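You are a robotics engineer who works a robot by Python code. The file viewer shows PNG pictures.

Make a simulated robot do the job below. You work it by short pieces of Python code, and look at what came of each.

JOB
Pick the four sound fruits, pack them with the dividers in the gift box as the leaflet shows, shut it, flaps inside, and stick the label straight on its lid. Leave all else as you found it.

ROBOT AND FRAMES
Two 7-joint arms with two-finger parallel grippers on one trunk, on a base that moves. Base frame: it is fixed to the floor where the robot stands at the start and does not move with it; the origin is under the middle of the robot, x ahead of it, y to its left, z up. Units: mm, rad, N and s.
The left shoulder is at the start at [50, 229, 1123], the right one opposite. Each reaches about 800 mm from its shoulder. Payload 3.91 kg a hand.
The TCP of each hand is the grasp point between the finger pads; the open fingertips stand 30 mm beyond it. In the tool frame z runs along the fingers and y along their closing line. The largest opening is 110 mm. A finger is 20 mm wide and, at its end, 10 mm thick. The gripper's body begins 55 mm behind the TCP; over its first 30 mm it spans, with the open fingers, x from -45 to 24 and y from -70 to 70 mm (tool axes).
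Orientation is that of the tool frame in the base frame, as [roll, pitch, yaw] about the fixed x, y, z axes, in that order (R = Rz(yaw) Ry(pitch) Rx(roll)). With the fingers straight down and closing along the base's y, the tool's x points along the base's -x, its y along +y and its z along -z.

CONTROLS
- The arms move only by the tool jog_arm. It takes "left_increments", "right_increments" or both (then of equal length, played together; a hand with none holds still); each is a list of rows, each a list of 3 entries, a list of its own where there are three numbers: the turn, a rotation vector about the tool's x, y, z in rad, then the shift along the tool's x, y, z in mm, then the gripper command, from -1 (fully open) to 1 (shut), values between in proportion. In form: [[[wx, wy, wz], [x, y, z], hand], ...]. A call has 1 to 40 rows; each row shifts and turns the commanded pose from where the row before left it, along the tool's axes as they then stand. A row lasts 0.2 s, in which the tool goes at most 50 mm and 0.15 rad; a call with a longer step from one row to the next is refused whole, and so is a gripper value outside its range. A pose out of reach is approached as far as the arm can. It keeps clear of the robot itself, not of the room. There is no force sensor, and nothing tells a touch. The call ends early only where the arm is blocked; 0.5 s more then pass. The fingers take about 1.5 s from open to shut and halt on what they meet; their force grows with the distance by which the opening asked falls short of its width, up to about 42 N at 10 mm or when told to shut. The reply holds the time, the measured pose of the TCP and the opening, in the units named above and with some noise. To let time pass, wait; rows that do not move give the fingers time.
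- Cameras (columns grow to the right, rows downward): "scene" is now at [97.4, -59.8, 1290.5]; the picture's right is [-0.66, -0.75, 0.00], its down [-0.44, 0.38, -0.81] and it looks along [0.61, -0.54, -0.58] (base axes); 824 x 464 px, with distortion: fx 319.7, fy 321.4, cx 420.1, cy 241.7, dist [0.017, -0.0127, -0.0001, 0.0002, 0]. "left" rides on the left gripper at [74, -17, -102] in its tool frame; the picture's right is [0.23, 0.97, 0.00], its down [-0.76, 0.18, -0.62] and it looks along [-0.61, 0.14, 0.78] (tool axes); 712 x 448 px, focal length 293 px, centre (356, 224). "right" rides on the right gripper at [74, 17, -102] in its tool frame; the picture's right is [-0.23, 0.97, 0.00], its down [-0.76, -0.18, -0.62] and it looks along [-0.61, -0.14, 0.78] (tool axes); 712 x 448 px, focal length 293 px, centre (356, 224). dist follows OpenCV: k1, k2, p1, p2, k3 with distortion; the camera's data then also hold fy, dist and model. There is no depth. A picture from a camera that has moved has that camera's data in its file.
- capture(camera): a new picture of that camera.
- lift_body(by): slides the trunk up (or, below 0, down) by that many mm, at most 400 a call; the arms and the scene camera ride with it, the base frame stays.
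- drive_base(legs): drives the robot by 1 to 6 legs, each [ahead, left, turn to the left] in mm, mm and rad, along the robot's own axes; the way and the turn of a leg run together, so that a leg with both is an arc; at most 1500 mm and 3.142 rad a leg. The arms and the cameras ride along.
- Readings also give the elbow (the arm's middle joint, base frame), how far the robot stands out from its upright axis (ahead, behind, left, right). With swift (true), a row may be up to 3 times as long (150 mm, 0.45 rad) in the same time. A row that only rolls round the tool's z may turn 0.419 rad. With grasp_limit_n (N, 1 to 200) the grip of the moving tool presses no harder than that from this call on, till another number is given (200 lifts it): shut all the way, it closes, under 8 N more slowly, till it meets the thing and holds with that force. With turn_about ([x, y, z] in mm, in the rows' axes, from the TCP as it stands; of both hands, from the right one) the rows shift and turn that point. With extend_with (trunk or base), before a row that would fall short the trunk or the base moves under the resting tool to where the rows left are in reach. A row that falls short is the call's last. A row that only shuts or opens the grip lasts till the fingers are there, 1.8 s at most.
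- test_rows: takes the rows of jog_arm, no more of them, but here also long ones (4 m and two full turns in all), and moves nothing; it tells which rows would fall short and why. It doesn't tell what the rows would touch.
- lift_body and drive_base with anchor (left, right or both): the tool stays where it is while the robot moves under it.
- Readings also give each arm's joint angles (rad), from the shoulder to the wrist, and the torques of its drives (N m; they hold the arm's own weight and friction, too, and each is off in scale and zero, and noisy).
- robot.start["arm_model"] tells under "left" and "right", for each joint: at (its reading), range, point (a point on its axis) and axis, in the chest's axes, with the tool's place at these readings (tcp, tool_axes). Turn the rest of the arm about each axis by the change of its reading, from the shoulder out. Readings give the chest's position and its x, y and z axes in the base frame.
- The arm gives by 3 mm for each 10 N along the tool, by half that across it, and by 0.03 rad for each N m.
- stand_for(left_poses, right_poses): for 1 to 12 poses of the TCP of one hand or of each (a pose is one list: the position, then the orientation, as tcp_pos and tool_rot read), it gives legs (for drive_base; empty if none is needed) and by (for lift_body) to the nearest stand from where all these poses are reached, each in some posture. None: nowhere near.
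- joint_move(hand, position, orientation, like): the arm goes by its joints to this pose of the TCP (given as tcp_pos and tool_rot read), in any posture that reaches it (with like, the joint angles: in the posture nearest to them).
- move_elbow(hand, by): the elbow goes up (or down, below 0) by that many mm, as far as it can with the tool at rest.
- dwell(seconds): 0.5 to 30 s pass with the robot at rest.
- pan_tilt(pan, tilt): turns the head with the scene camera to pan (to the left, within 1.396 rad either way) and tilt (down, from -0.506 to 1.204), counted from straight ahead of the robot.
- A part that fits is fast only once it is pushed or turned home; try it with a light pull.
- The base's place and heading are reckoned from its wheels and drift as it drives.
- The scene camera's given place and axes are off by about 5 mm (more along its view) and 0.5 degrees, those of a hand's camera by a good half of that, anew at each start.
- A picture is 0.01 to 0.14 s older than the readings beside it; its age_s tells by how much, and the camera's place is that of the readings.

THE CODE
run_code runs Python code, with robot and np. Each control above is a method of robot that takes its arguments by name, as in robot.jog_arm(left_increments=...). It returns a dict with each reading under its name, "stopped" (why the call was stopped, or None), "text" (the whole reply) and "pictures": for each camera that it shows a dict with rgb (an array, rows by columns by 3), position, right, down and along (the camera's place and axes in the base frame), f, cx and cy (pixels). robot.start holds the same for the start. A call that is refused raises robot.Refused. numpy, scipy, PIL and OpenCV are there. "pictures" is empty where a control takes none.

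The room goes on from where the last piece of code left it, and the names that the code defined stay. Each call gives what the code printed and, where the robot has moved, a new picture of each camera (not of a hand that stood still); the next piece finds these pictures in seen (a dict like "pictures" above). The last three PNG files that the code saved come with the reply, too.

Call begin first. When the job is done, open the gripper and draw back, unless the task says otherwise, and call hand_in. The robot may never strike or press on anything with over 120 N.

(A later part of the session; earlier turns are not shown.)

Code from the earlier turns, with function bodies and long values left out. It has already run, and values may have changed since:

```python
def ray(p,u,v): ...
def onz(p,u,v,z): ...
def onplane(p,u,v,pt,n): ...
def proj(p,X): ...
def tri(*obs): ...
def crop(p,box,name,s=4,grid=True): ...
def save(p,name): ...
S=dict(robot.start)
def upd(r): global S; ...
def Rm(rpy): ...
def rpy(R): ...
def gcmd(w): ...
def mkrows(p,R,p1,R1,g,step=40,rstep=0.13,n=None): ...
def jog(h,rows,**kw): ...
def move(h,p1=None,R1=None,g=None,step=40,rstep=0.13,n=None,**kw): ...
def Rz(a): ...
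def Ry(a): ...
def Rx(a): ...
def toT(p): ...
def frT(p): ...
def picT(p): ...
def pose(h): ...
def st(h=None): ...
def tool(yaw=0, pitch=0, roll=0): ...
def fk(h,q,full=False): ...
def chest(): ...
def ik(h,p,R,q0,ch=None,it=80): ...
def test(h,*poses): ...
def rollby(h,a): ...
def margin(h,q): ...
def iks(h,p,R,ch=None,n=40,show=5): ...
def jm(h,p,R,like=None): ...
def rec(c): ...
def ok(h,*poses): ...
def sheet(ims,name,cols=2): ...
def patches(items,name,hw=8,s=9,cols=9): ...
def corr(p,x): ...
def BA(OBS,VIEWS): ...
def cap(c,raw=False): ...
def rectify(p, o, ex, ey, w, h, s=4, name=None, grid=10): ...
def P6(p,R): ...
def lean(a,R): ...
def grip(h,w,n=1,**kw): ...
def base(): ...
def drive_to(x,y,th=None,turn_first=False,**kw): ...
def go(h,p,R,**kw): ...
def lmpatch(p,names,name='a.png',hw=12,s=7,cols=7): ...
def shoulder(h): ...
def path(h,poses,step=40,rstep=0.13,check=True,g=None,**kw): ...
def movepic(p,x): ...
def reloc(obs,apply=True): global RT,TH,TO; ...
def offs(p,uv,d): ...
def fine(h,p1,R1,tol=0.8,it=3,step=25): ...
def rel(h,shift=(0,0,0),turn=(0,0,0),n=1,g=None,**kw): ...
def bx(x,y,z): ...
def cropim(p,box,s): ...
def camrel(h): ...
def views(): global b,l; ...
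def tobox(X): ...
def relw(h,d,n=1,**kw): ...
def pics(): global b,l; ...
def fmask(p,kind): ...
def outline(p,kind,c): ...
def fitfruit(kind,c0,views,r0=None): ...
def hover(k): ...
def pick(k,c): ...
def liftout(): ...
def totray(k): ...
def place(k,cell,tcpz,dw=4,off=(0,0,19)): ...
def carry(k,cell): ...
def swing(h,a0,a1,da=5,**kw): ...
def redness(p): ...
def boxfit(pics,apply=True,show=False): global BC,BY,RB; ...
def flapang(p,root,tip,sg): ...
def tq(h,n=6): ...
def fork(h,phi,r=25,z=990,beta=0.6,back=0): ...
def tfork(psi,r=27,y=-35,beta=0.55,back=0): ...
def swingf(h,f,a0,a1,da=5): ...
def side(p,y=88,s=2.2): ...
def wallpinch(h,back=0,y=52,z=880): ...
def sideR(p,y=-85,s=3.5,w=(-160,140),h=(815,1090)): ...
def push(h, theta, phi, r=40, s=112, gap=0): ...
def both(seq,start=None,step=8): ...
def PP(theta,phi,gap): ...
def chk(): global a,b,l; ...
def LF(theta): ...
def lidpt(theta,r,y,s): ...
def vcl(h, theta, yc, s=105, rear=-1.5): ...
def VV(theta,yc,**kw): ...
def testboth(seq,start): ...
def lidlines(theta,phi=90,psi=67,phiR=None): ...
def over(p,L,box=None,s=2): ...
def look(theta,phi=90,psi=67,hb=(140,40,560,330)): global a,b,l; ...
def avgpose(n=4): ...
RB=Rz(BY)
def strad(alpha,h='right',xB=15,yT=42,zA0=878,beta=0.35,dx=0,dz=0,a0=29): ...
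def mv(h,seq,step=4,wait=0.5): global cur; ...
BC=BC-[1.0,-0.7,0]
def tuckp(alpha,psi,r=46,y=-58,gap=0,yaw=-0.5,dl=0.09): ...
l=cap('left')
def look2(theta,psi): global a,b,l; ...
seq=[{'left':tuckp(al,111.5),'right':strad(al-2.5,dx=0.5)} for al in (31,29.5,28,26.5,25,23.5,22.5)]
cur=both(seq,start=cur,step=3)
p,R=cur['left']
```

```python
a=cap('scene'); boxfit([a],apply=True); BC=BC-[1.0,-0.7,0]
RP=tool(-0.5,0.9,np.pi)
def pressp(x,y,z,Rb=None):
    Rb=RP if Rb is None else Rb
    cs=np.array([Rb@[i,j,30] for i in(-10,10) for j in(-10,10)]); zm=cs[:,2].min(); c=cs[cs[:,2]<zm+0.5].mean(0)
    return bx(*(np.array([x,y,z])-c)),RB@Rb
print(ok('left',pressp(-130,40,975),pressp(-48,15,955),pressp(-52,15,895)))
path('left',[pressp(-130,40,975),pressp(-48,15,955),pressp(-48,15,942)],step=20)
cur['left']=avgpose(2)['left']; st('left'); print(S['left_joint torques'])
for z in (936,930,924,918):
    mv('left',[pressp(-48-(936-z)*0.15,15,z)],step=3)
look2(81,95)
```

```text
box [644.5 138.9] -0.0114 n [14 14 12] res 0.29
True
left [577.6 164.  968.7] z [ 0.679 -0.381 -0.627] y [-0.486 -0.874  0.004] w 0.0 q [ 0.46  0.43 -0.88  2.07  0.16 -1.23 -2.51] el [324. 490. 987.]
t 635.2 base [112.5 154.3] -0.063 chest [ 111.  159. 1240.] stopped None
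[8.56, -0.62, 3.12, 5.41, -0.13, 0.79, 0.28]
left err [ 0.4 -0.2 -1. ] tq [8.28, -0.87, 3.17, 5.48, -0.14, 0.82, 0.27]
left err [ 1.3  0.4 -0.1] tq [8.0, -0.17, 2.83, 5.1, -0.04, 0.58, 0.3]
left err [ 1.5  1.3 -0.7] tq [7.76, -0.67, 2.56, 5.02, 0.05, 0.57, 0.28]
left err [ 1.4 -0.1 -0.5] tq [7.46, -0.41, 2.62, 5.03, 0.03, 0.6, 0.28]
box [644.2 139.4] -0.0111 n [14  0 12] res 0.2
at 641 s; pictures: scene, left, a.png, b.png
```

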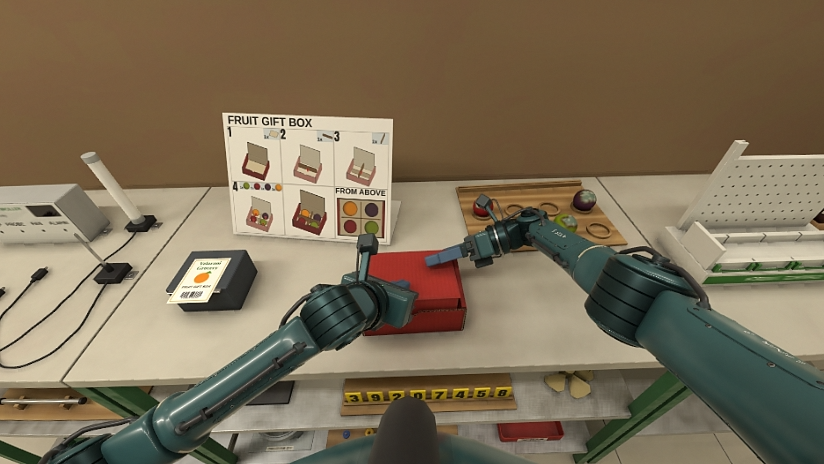

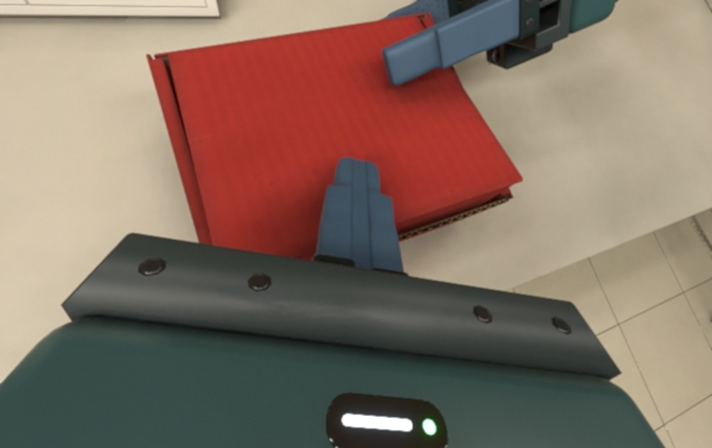

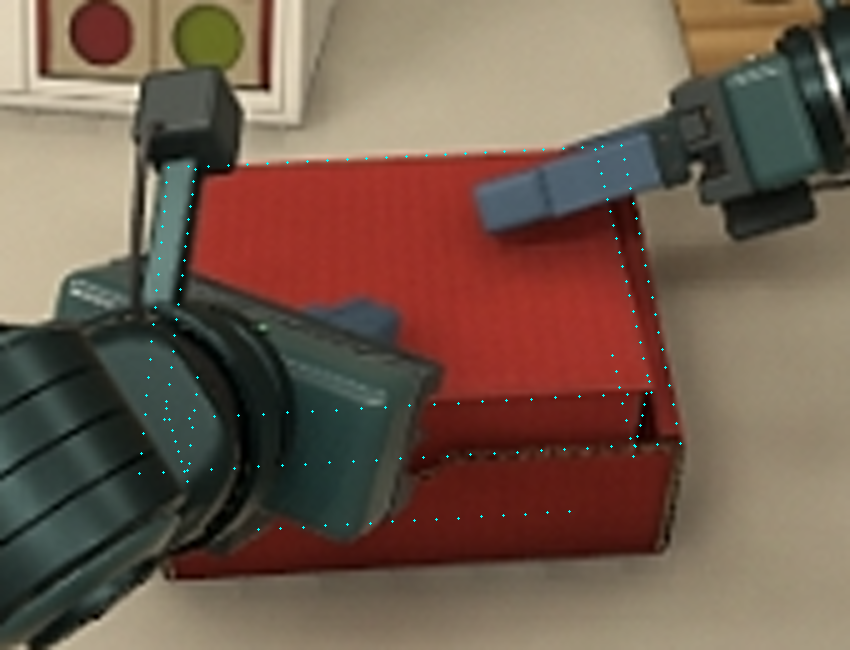

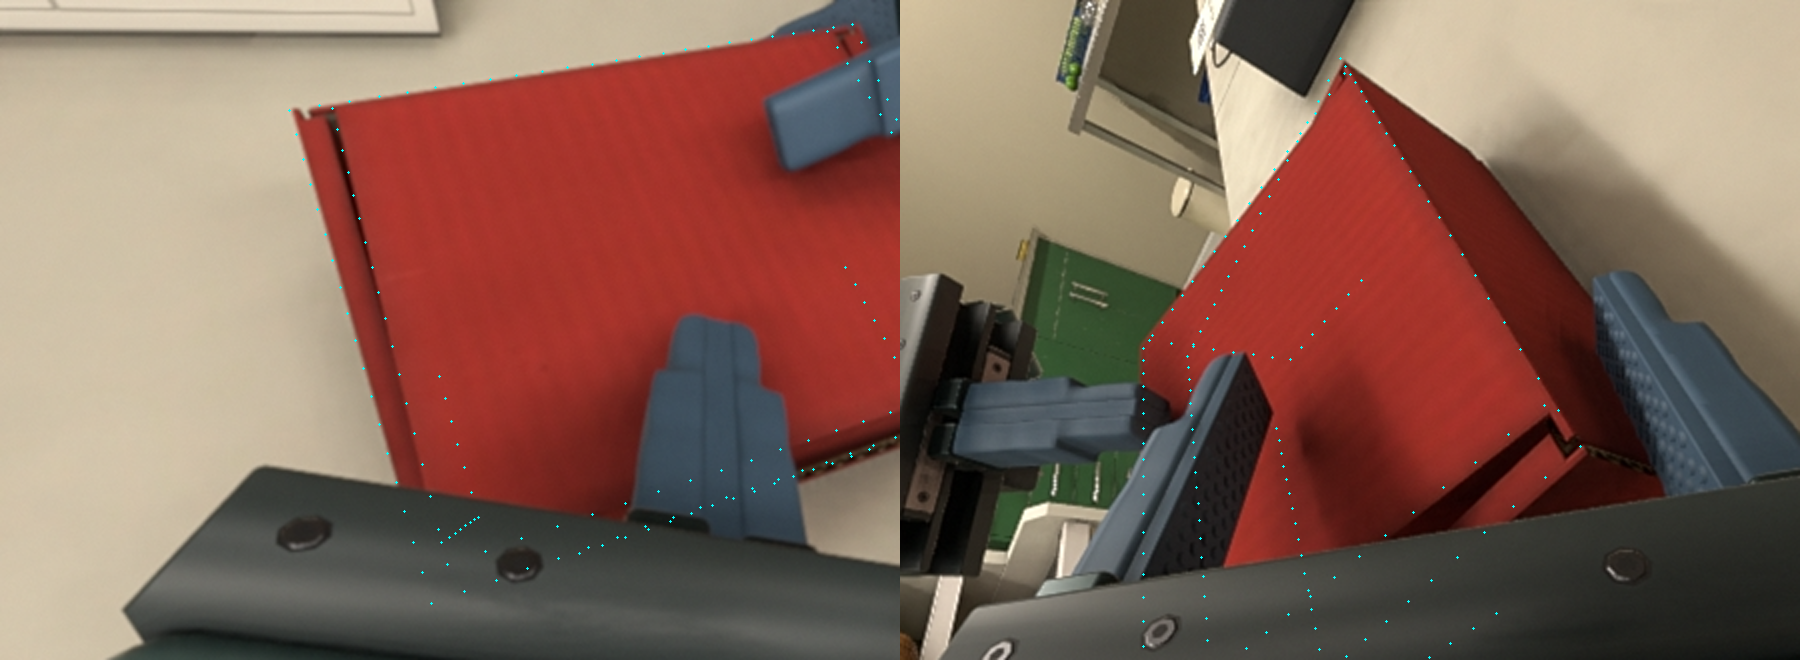

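```python
for z in (912,906,902,899,896.5):
    mv('left',[pressp(-51.5,15,z)],step=3)
look2(90,90)
```

```text
left err [2.  0.4 0.8] tq [7.53, -0.75, 2.66, 5.13, 0.05, 0.59, 0.29]
left err [ 0.5  0.2 -1.1] tq [7.79, -0.3, 2.74, 5.3, 0.02, 0.6, 0.26]
left err [ 3.8 -0.   0.8] tq [8.24, -1.08, 3.03, 5.33, -0.08, 0.73, 0.27]
left err [2.1 0.8 0.9] tq [7.22, -0.04, 2.62, 5.23, 0.01, 0.55, 0.28]
left err [ 2.1 -0.5  1.6] tq [7.49, -0.18, 2.76, 5.2, 0.0, 0.59, 0.29]
box [644.1 139.1] -0.013 n [ 8  0 12] res 0.18
at 647 s; pictures: scene, left, a.png, b.png
```

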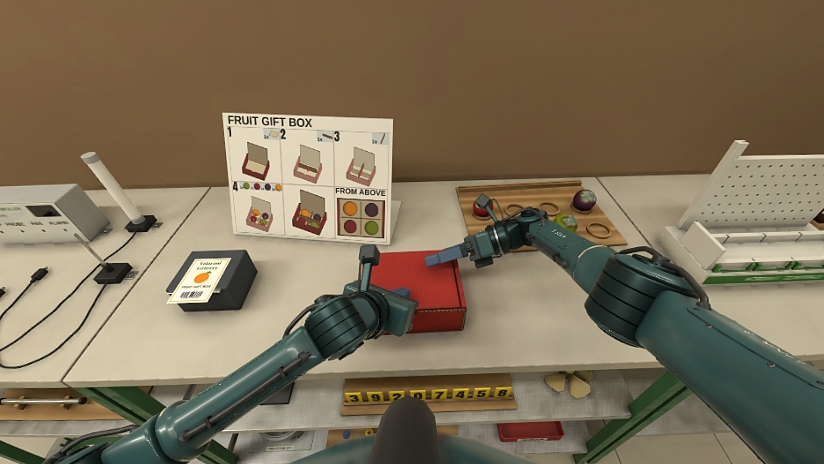

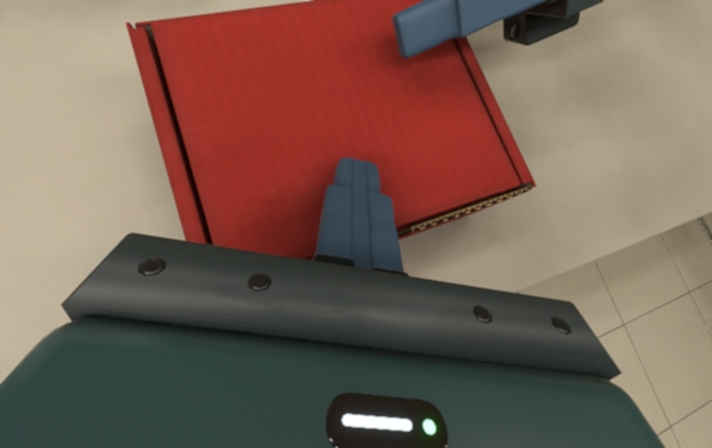

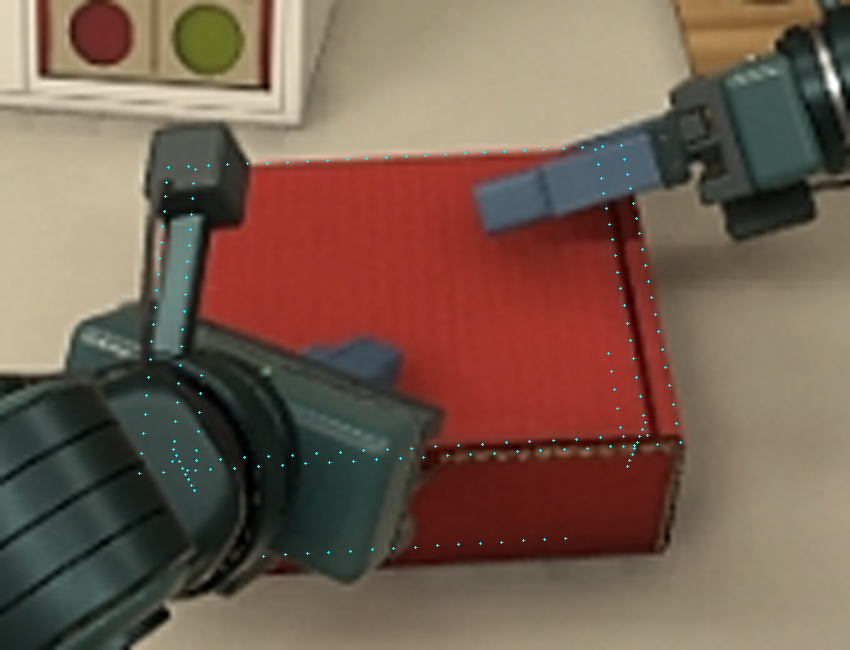

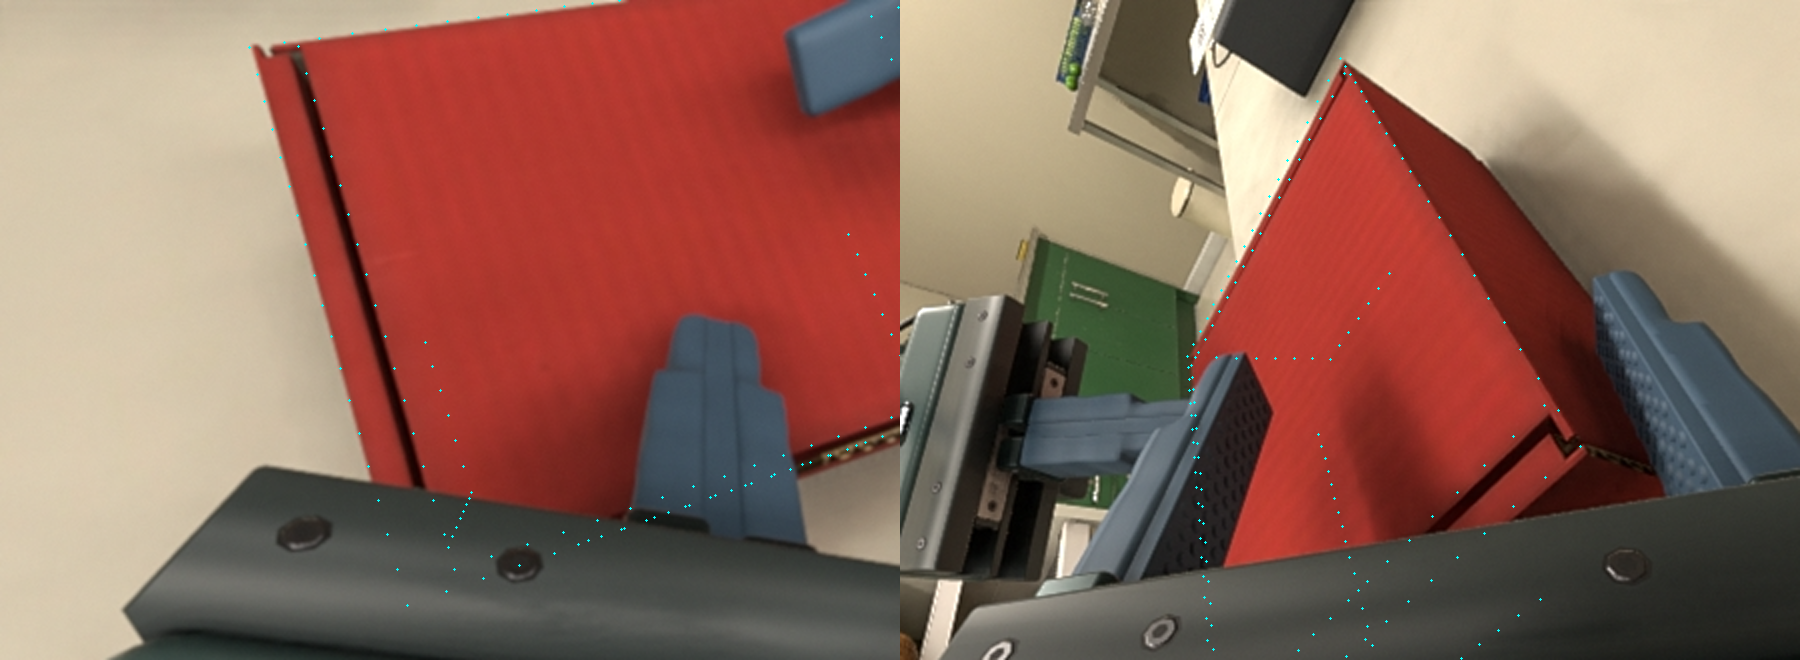

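```python
for z in (895,893.5,892,890.5):
    mv('left',[pressp(-51.5,15,z)],step=3)
    T=tq('left',2)[0]; print(z,T.round(2))
    if T[0]<5.0: break
look2(90,90)
```

```text
left err [3.  0.3 1.7] tq [7.77, -0.9, 2.92, 5.34, -0.01, 0.63, 0.28]
895 [ 7.67 -0.69  2.78  5.44 -0.04  0.68  0.28]
left err [2.1 0.8 0. ] tq [7.2, 0.02, 2.73, 5.09, 0.06, 0.56, 0.26]
893.5 [ 7.4  -0.36  2.62  5.14  0.    0.57  0.3 ]
left err [ 1.6  0.8 -0.2] tq [7.09, -0.39, 2.55, 5.1, 0.07, 0.54, 0.28]
892 [ 7.98 -0.48  2.96  5.44 -0.06  0.69  0.29]
left err [ 2.  -0.2  1.7] tq [6.42, 0.18, 2.07, 4.56, 0.16, 0.37, 0.29]
890.5 [6.56 0.03 2.24 4.5  0.16 0.34 0.29]
box [644.1 139.2] -0.0075 n [ 7  0 12] res 0.11
at 655 s; pictures: scene, left, a.png, b.png
```

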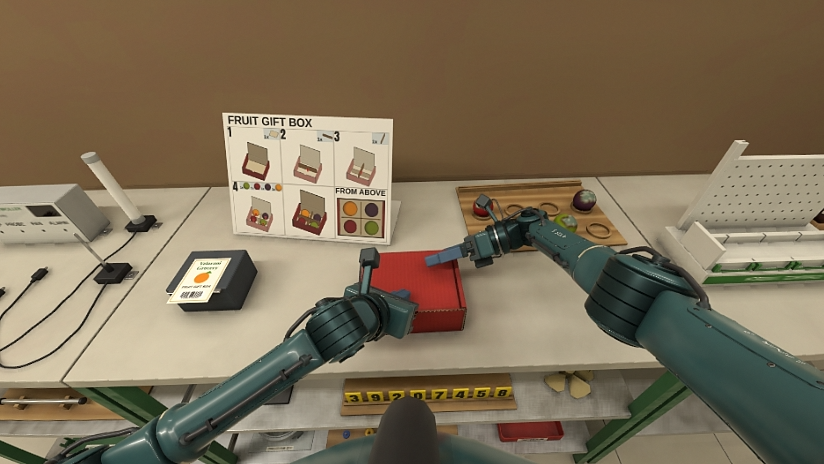

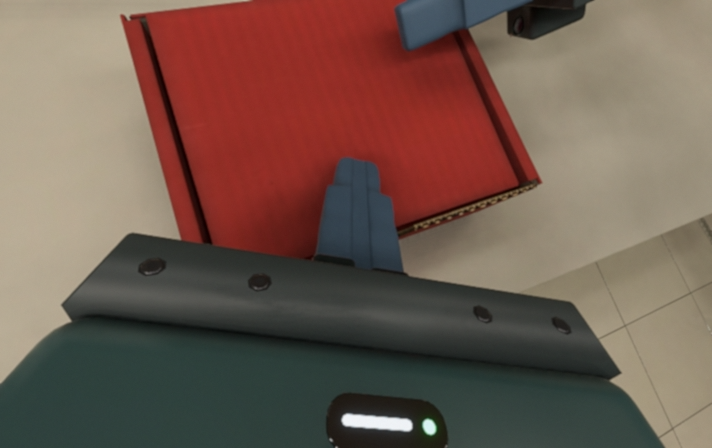

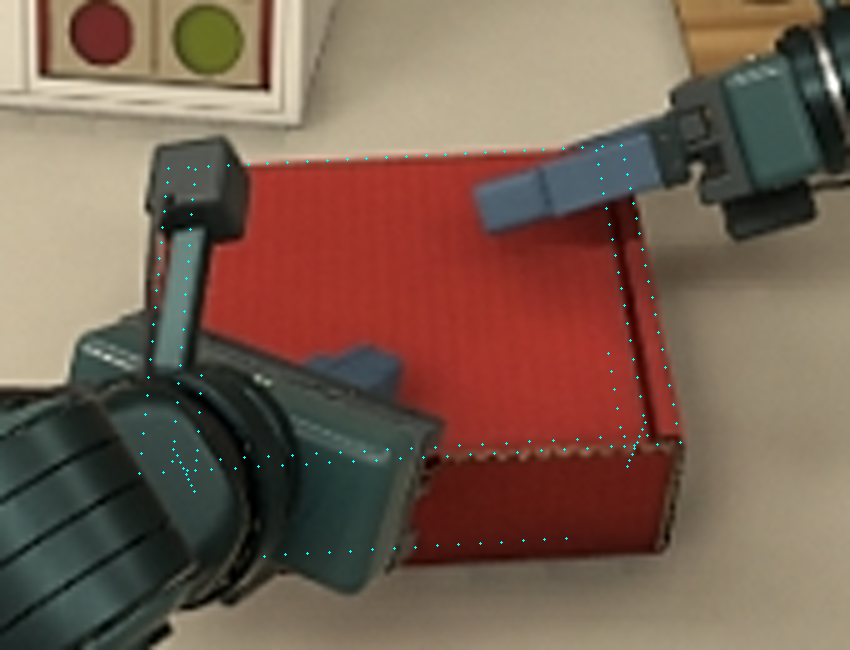

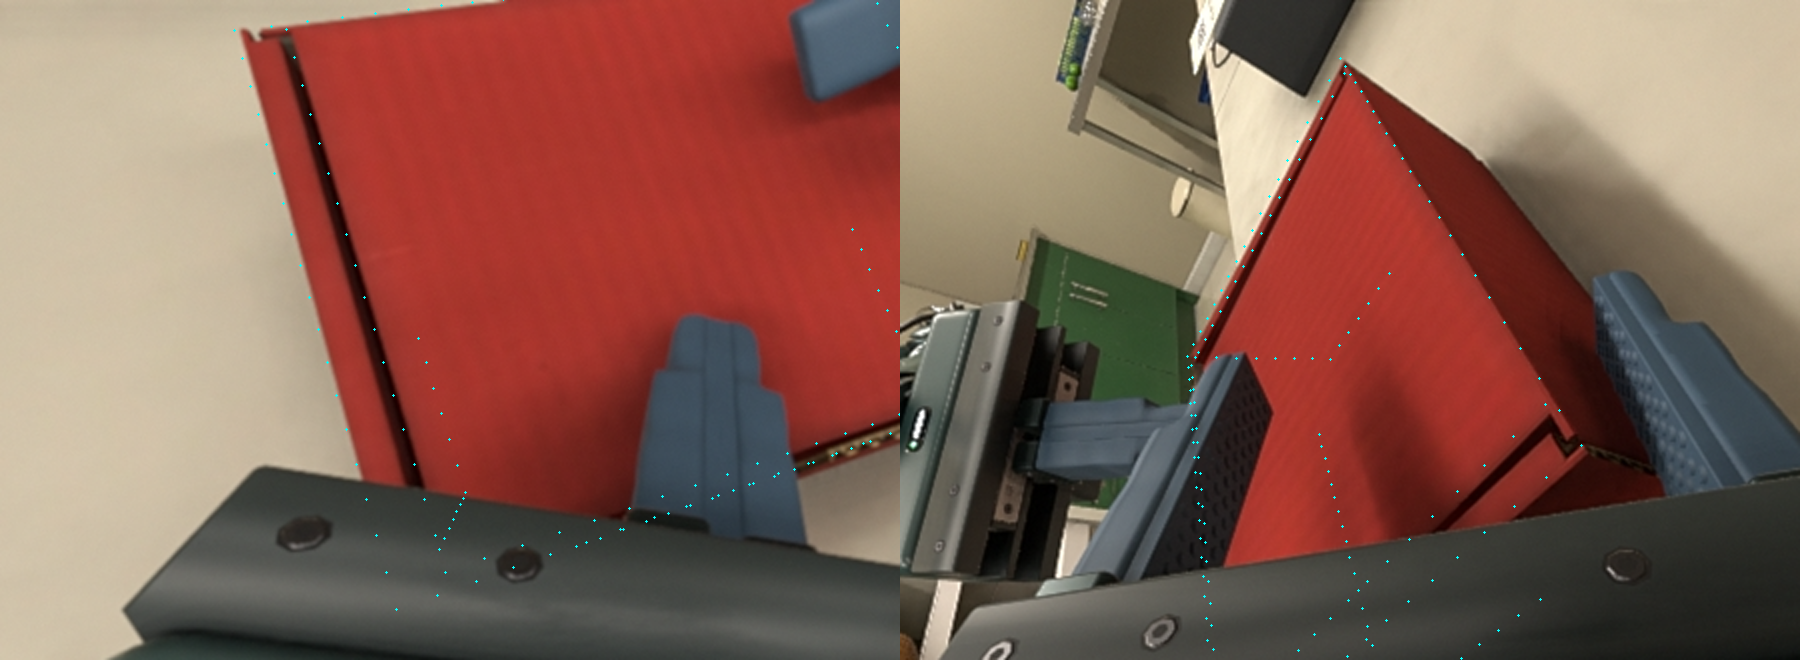

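```python
mv('left',[pressp(-51.5,15,900),pressp(-51.5,15,925)],step=4)
p,R=cur['right']
mv('right',[(p+RB@[3,0,10],R),(p+RB@[3,-20,60],R),(p+RB@[-20,-110,80],R)],step=12)
mv('left',[pressp(-140,60,965),(bx(-190,60,950),RB@tool(-0.5,np.pi/2-0.2,np.pi))],step=20)
look2(90,90); l0=l
upd(robot.dwell(seconds=10)); l1=cap('left')
sheet([cropim(l0,(170,40,470,240),3),cropim(l1,(170,40,470,240),3)],'b.png')
```

```text
left err [1.4 0.3 0.7] tq [7.92, -0.45, 3.15, 5.42, -0.15, 0.82, 0.29]
right err [1.2 0.  1.5] tq [15.41, 1.82, 5.38, 1.88, 0.89, 0.24, 0.01]
left err [-0.4  0.8 -0.6] tq [2.09, 0.92, 0.8, 6.92, -0.14, 0.5, 0.24]
box [644.2 138.9] -0.0125 n [14 14 14] res 0.17
at 674 s; pictures: scene, right, left, a.png, b.png
```

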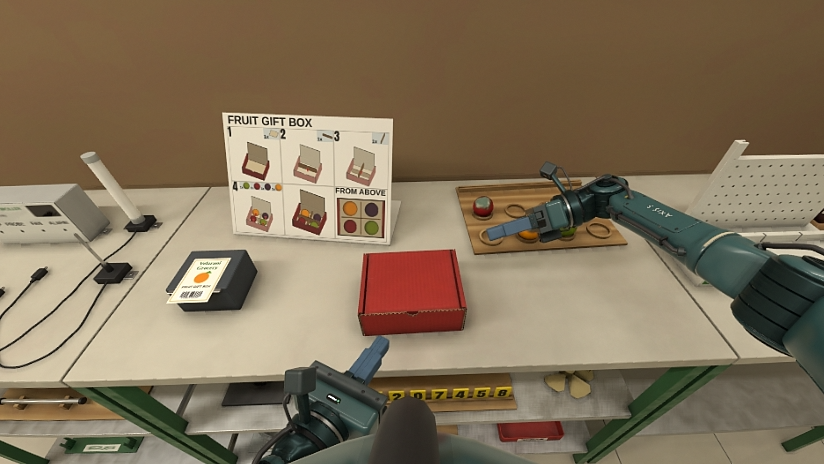

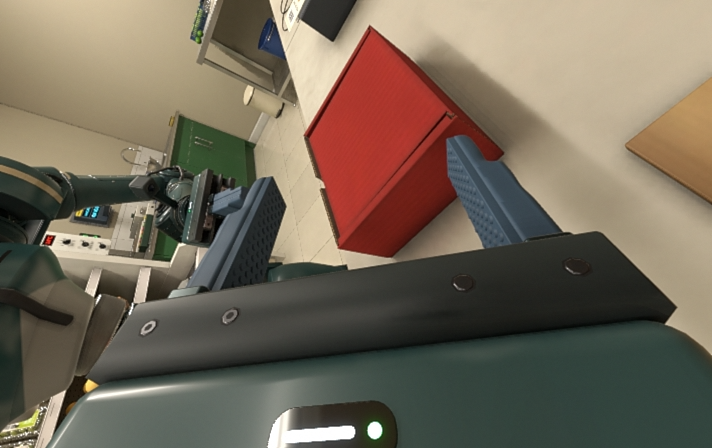

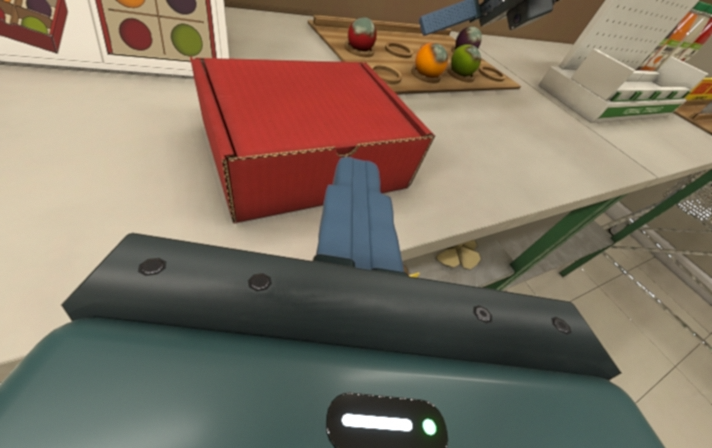

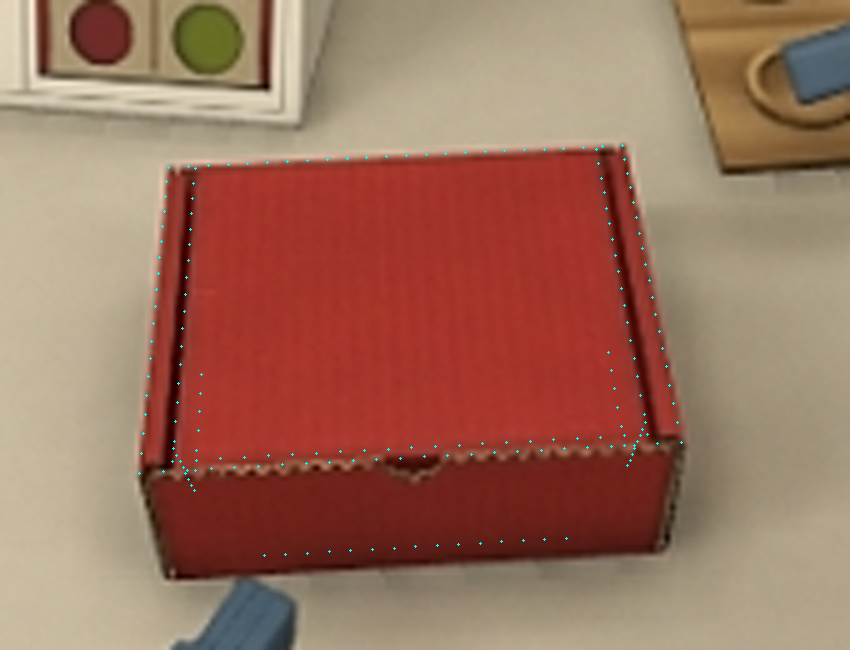

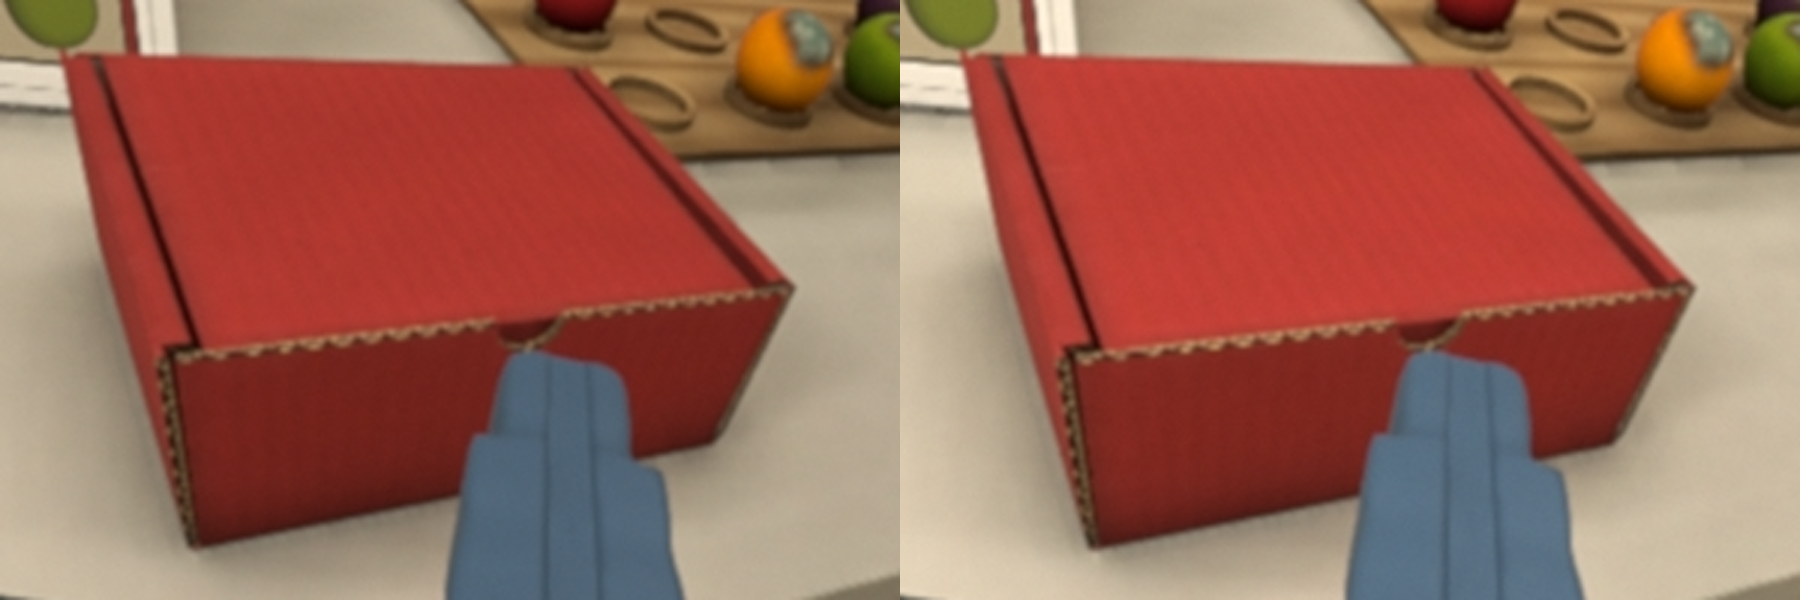

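```python
a=cap('scene'); boxfit([a],apply=True); BC=BC-[1.0,-0.7,0]
crop(a,(215,105,400,250),'a.png',6,grid=False)
Rv=tool(0,1.1,np.pi)
print(ok('left',([480,350,1000],tool(-0.2,1.2,np.pi)),([560,555,975],Rv)))
path('left',[([480,350,1000],tool(-0.2,1.2,np.pi)),([560,555,975],Rv)],step=30)
st('left')
v1=cap('left'); crop(v1,(200,0,520,230),'b.png',4)
```

```text
box [644.3 138.9] -0.0125 n [14 14 14] res 0.19
left hand would fall short: row 1 (row 1: joint 4 at its end (1 is at the shoulder); short by 29.0 mm and 0.07 rad; another posture of the arm reaches the last pose; with extend_with the robot looks for a place from which the rows are in reach)
False
left hand would fall short: row 1 (row 1: joint 4 at its end (1 is at the shoulder); short by 29.0 mm and 0.07 rad; another posture of the arm reaches the last pose; with extend_with the robot looks for a place from which the rows are in reach)
Traceback (most recent call last):
  File "code129", line 6, in <module>
    path('left',[([480,350,1000],tool(-0.2,1.2,np.pi)),([560,555,975],Rv)],step=30)
    ~~~~^^^^^^^^^^^^^^^^^^^^^^^^^^^^^^^^^^^^^^^^^^^^^^^^^^^^^^^^^^^^^^^^^^^^^^^^^^^
  File "code30", line 5, in path
    if check and not ok(h,*poses): raise RuntimeError('not in reach')
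                                   ^^^^^^^^^^^^^^^^^^^^^^^^^^^^^^^^^^
RuntimeError: not in reach
at 674 s; pictures: scene, a.png
```

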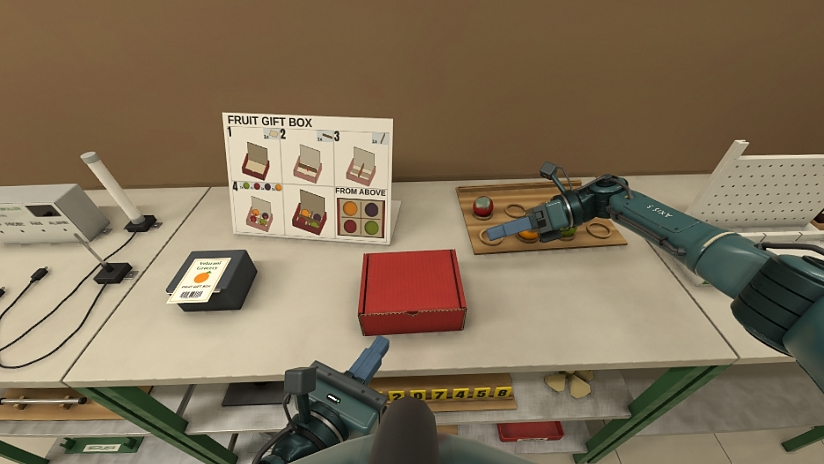

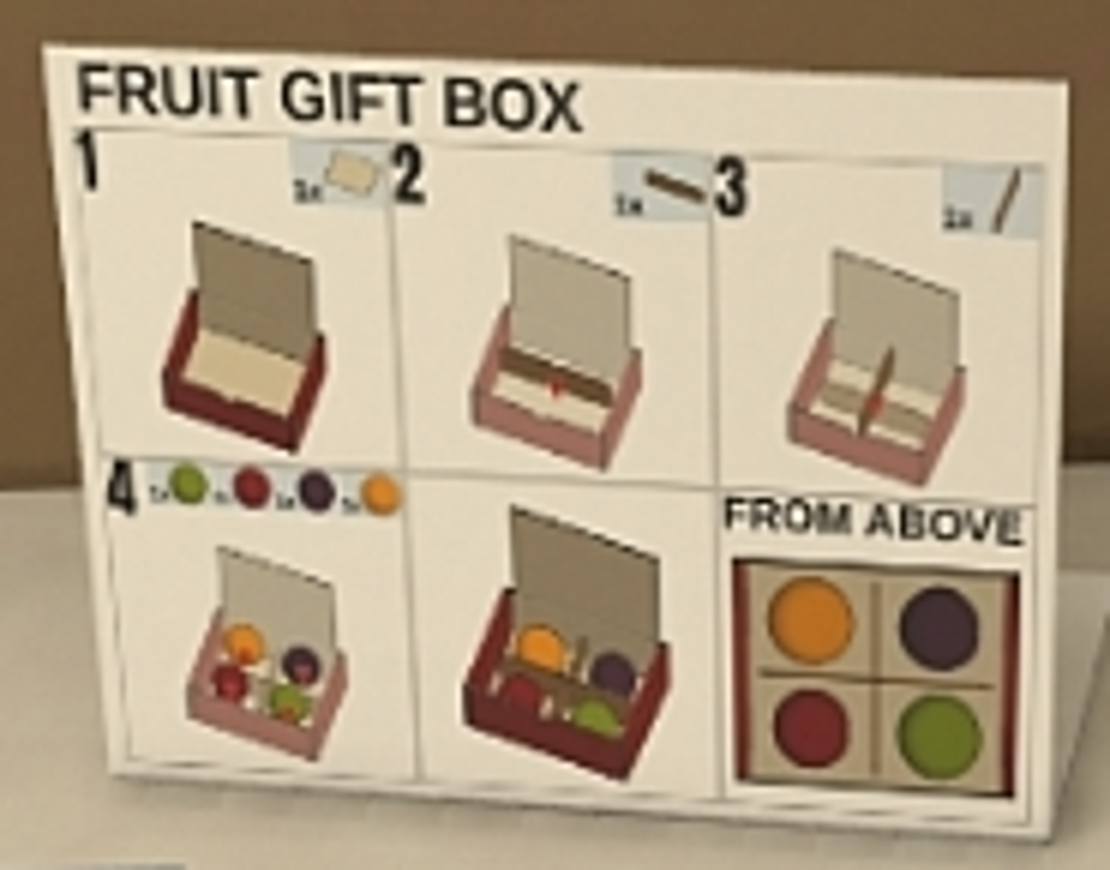

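```python
W=[([560,230,975],tool(-0.4,1.2,np.pi)),([620,380,985],tool(-0.2,1.1,np.pi)),([590,555,965],Rv)]
path('left',W,step=30)
st('left')
v1=cap('left'); crop(v1,(200,0,520,230),'b.png',4)
```

```text
left [590.9 553.9 964. ] z [ 0.892 -0.006 -0.452] y [-0.004 -1.     0.006] w 0.0 q [-0.51  1.36 -0.04  2.04 -0.18 -0.52 -1.58] el [ 182.  690. 1173.]
t 677.8 base [112.5 154.3] -0.063 chest [ 111.  159. 1239.] stopped None
at 678 s; pictures: scene, left, b.png
```

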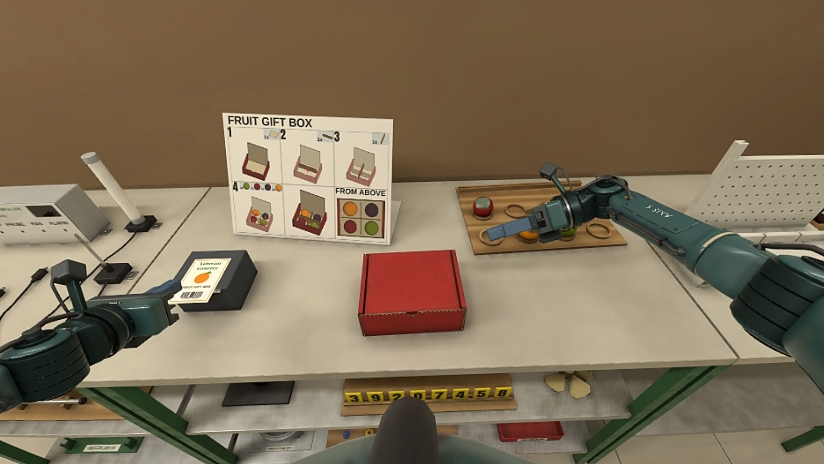

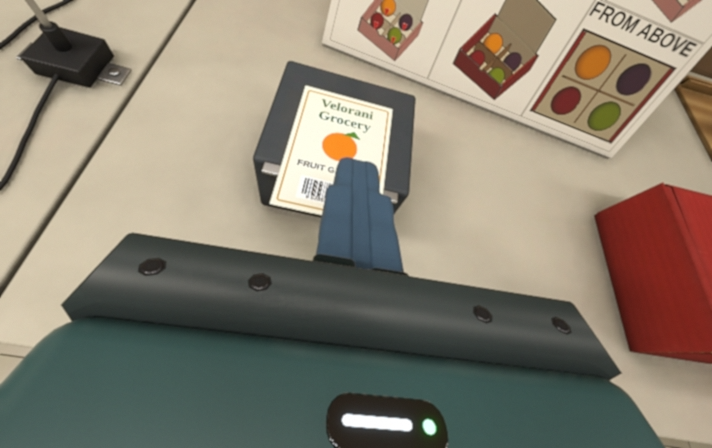

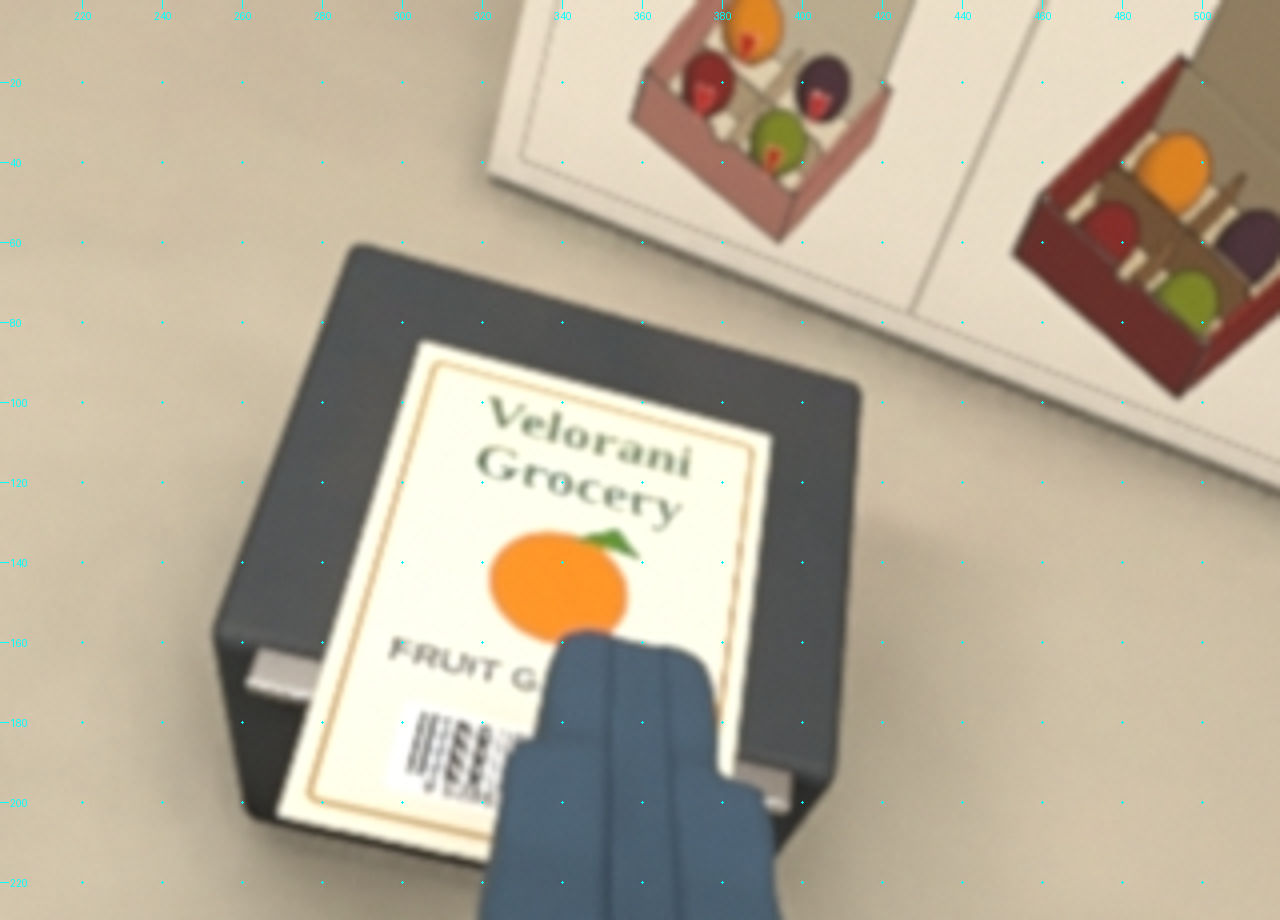

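```python
grip('left',100)
upd(robot.dwell(seconds=0.5)); v1=cap('left')
path('left',[([575,555,925],tool(0,1.35,np.pi))],step=25); upd(robot.dwell(seconds=0.5)); v2=cap('left')
path('left',[([560,520,960],tool(0.3,1.35,np.pi)),([590,470,915],tool(0.75,1.4,np.pi))],step=25); upd(robot.dwell(seconds=0.5)); v3=cap('left')
st('left')
crop(v1,(240,50,440,240),'a.png',5); crop(v2,(230,40,470,240),'b.png',5); crop(v3,(200,30,500,250),'c.png',4)
```

```text
left [588.5 469.2 913.8] z [ 0.717  0.677 -0.165] y [ 0.686 -0.728 -0.003] w 100.8 q [-0.07  0.29 -0.33  1.82 -1.11 -1.22 -1.73] el [176. 471. 940.]
t 683.5 base [112.5 154.3] -0.063 chest [ 111.  159. 1239.] stopped None
at 683 s; pictures: scene, left, a.png, b.png, c.png
```

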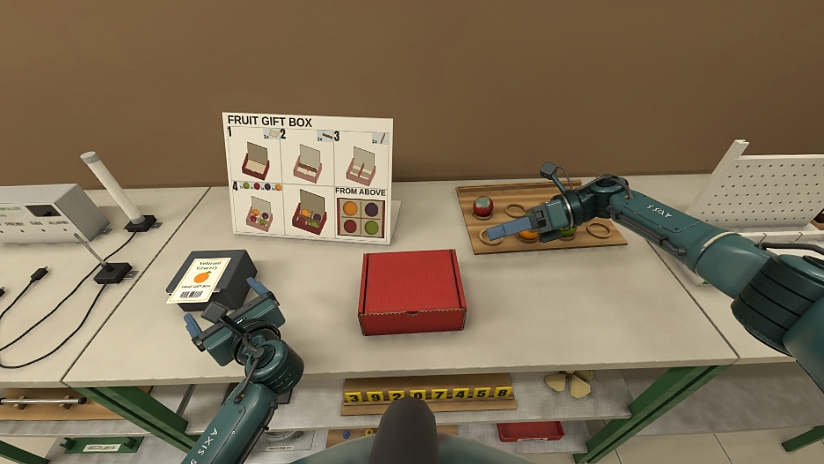

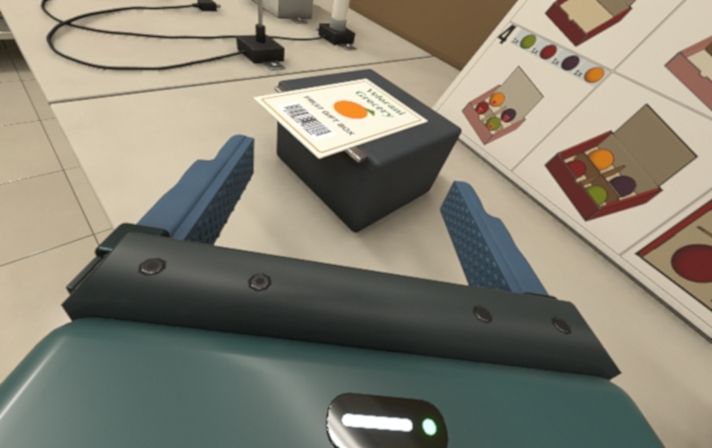

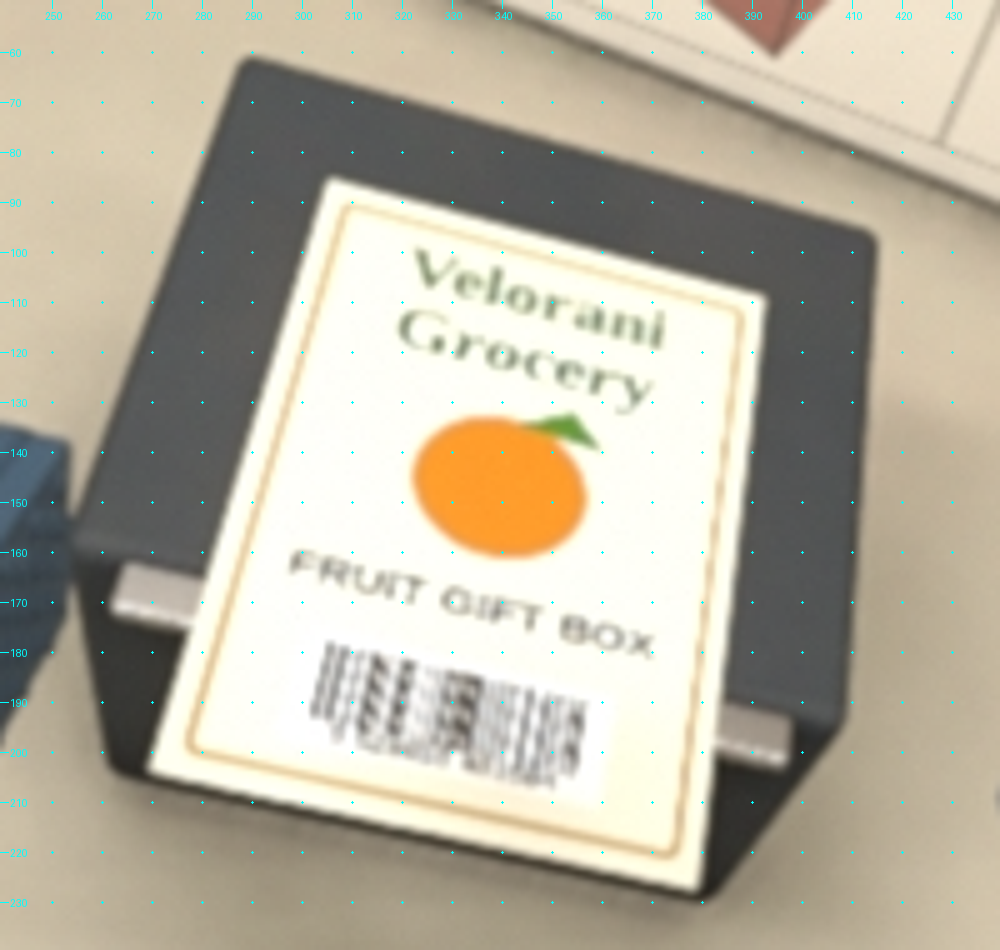

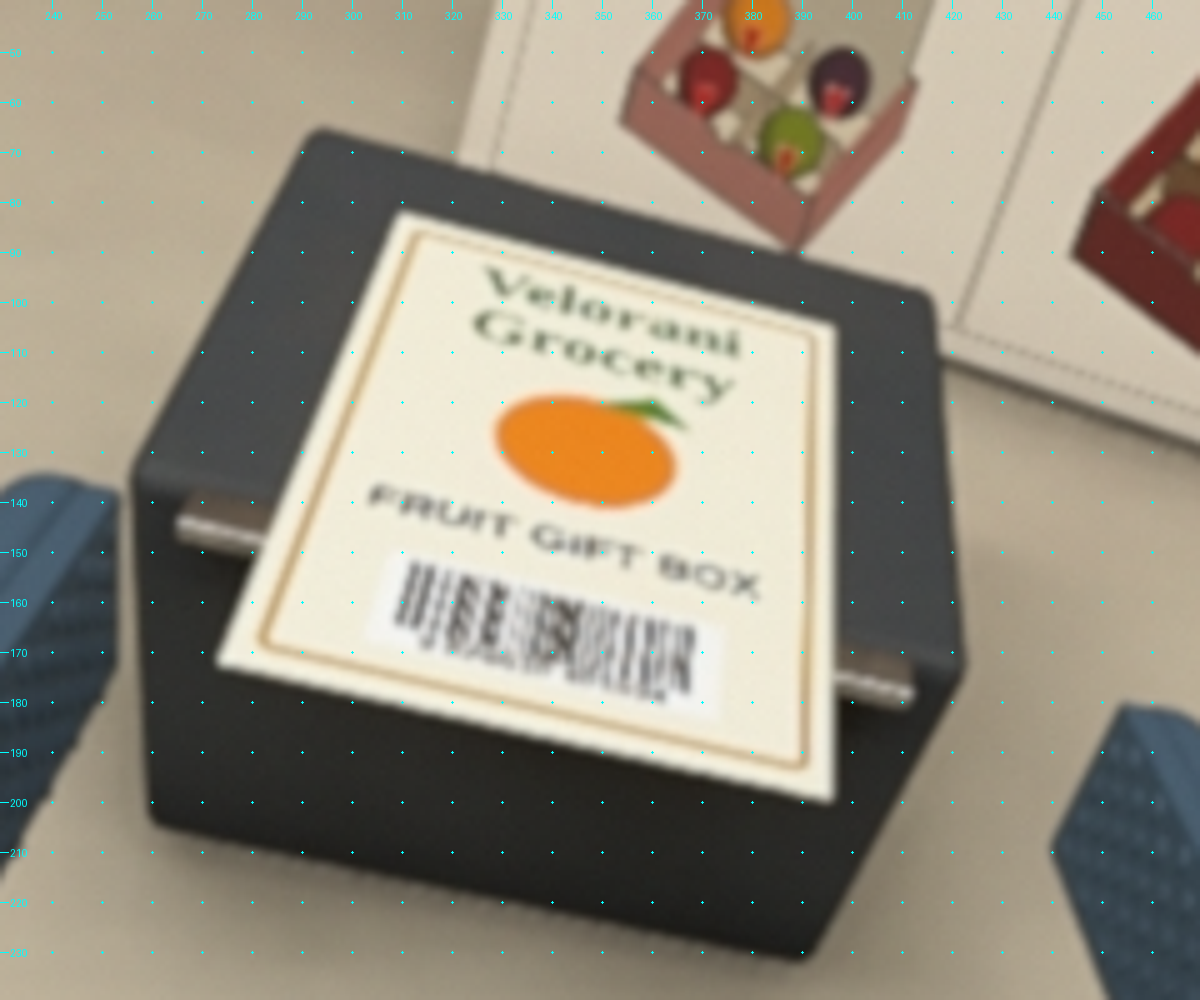

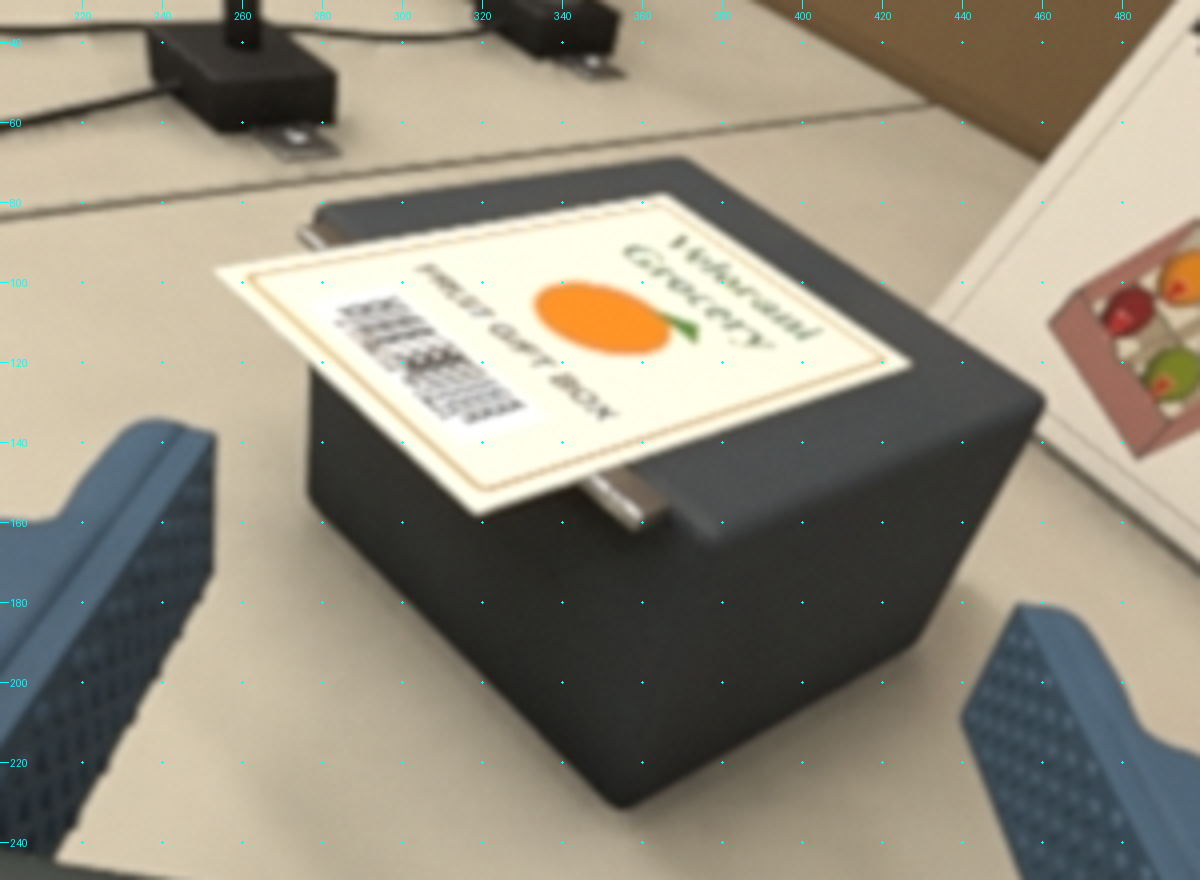

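```python
def px(box,s,x,y): return box[0]+x/s-0.5,box[1]+y/s-0.5
B1,B2,B3=((240,50),5),((230,40),5),((200,30),4)
pts={'FL':[(147,771),(215,665),(213,270)],'FR':[(699,892),(834,803),(478,516)],'BR':[(767,296),(836,326),(913,364)],'BL':[(327,176),(399,211),(667,193)],
 'barL':[(111,606),(177,523),(298,234)],'barR':[(786,759),(913,693),(640,522)]}
LAB={}
for k,v in pts.items():
    X,e=tri((v1,*px(*B1,*v[0])),(v2,*px(*B2,*v[1])),(v3,*px(*B3,*v[2]))); LAB[k]=X; print(k,X.round(1),e)
for A,B_ in(('FL','FR'),('BL','BR'),('FL','BL'),('FR','BR')):
    d=LAB[B_]-LAB[A]; print(A,B_,np.linalg.norm(d).round(1),np.arctan2(d[1],d[0]).round(4))
```

```text
FL [621.7 601.3 895.6] [1.6, 1.9, 0.7]
FR [618.5 524.3 895.6] [1.7, 2.0, 0.6]
BR [732.4 519.7 896.8] [1.4, 1.5, 0.2]
BL [736.1 596.3 896.5] [1.3, 1.4, 0.6]
barL [647.1 611.9 893.8] [1.5, 2.2, 0.6]
barR [642.9 511.9 894.6] [1.3, 1.8, 0.6]
FL FR 77.0 -1.6125
BL BR 76.8 -1.6193
FL BL 114.6 -0.0434
FR BR 114.0 -0.041
at 683 s; pictures: none, as the robot has not moved
```

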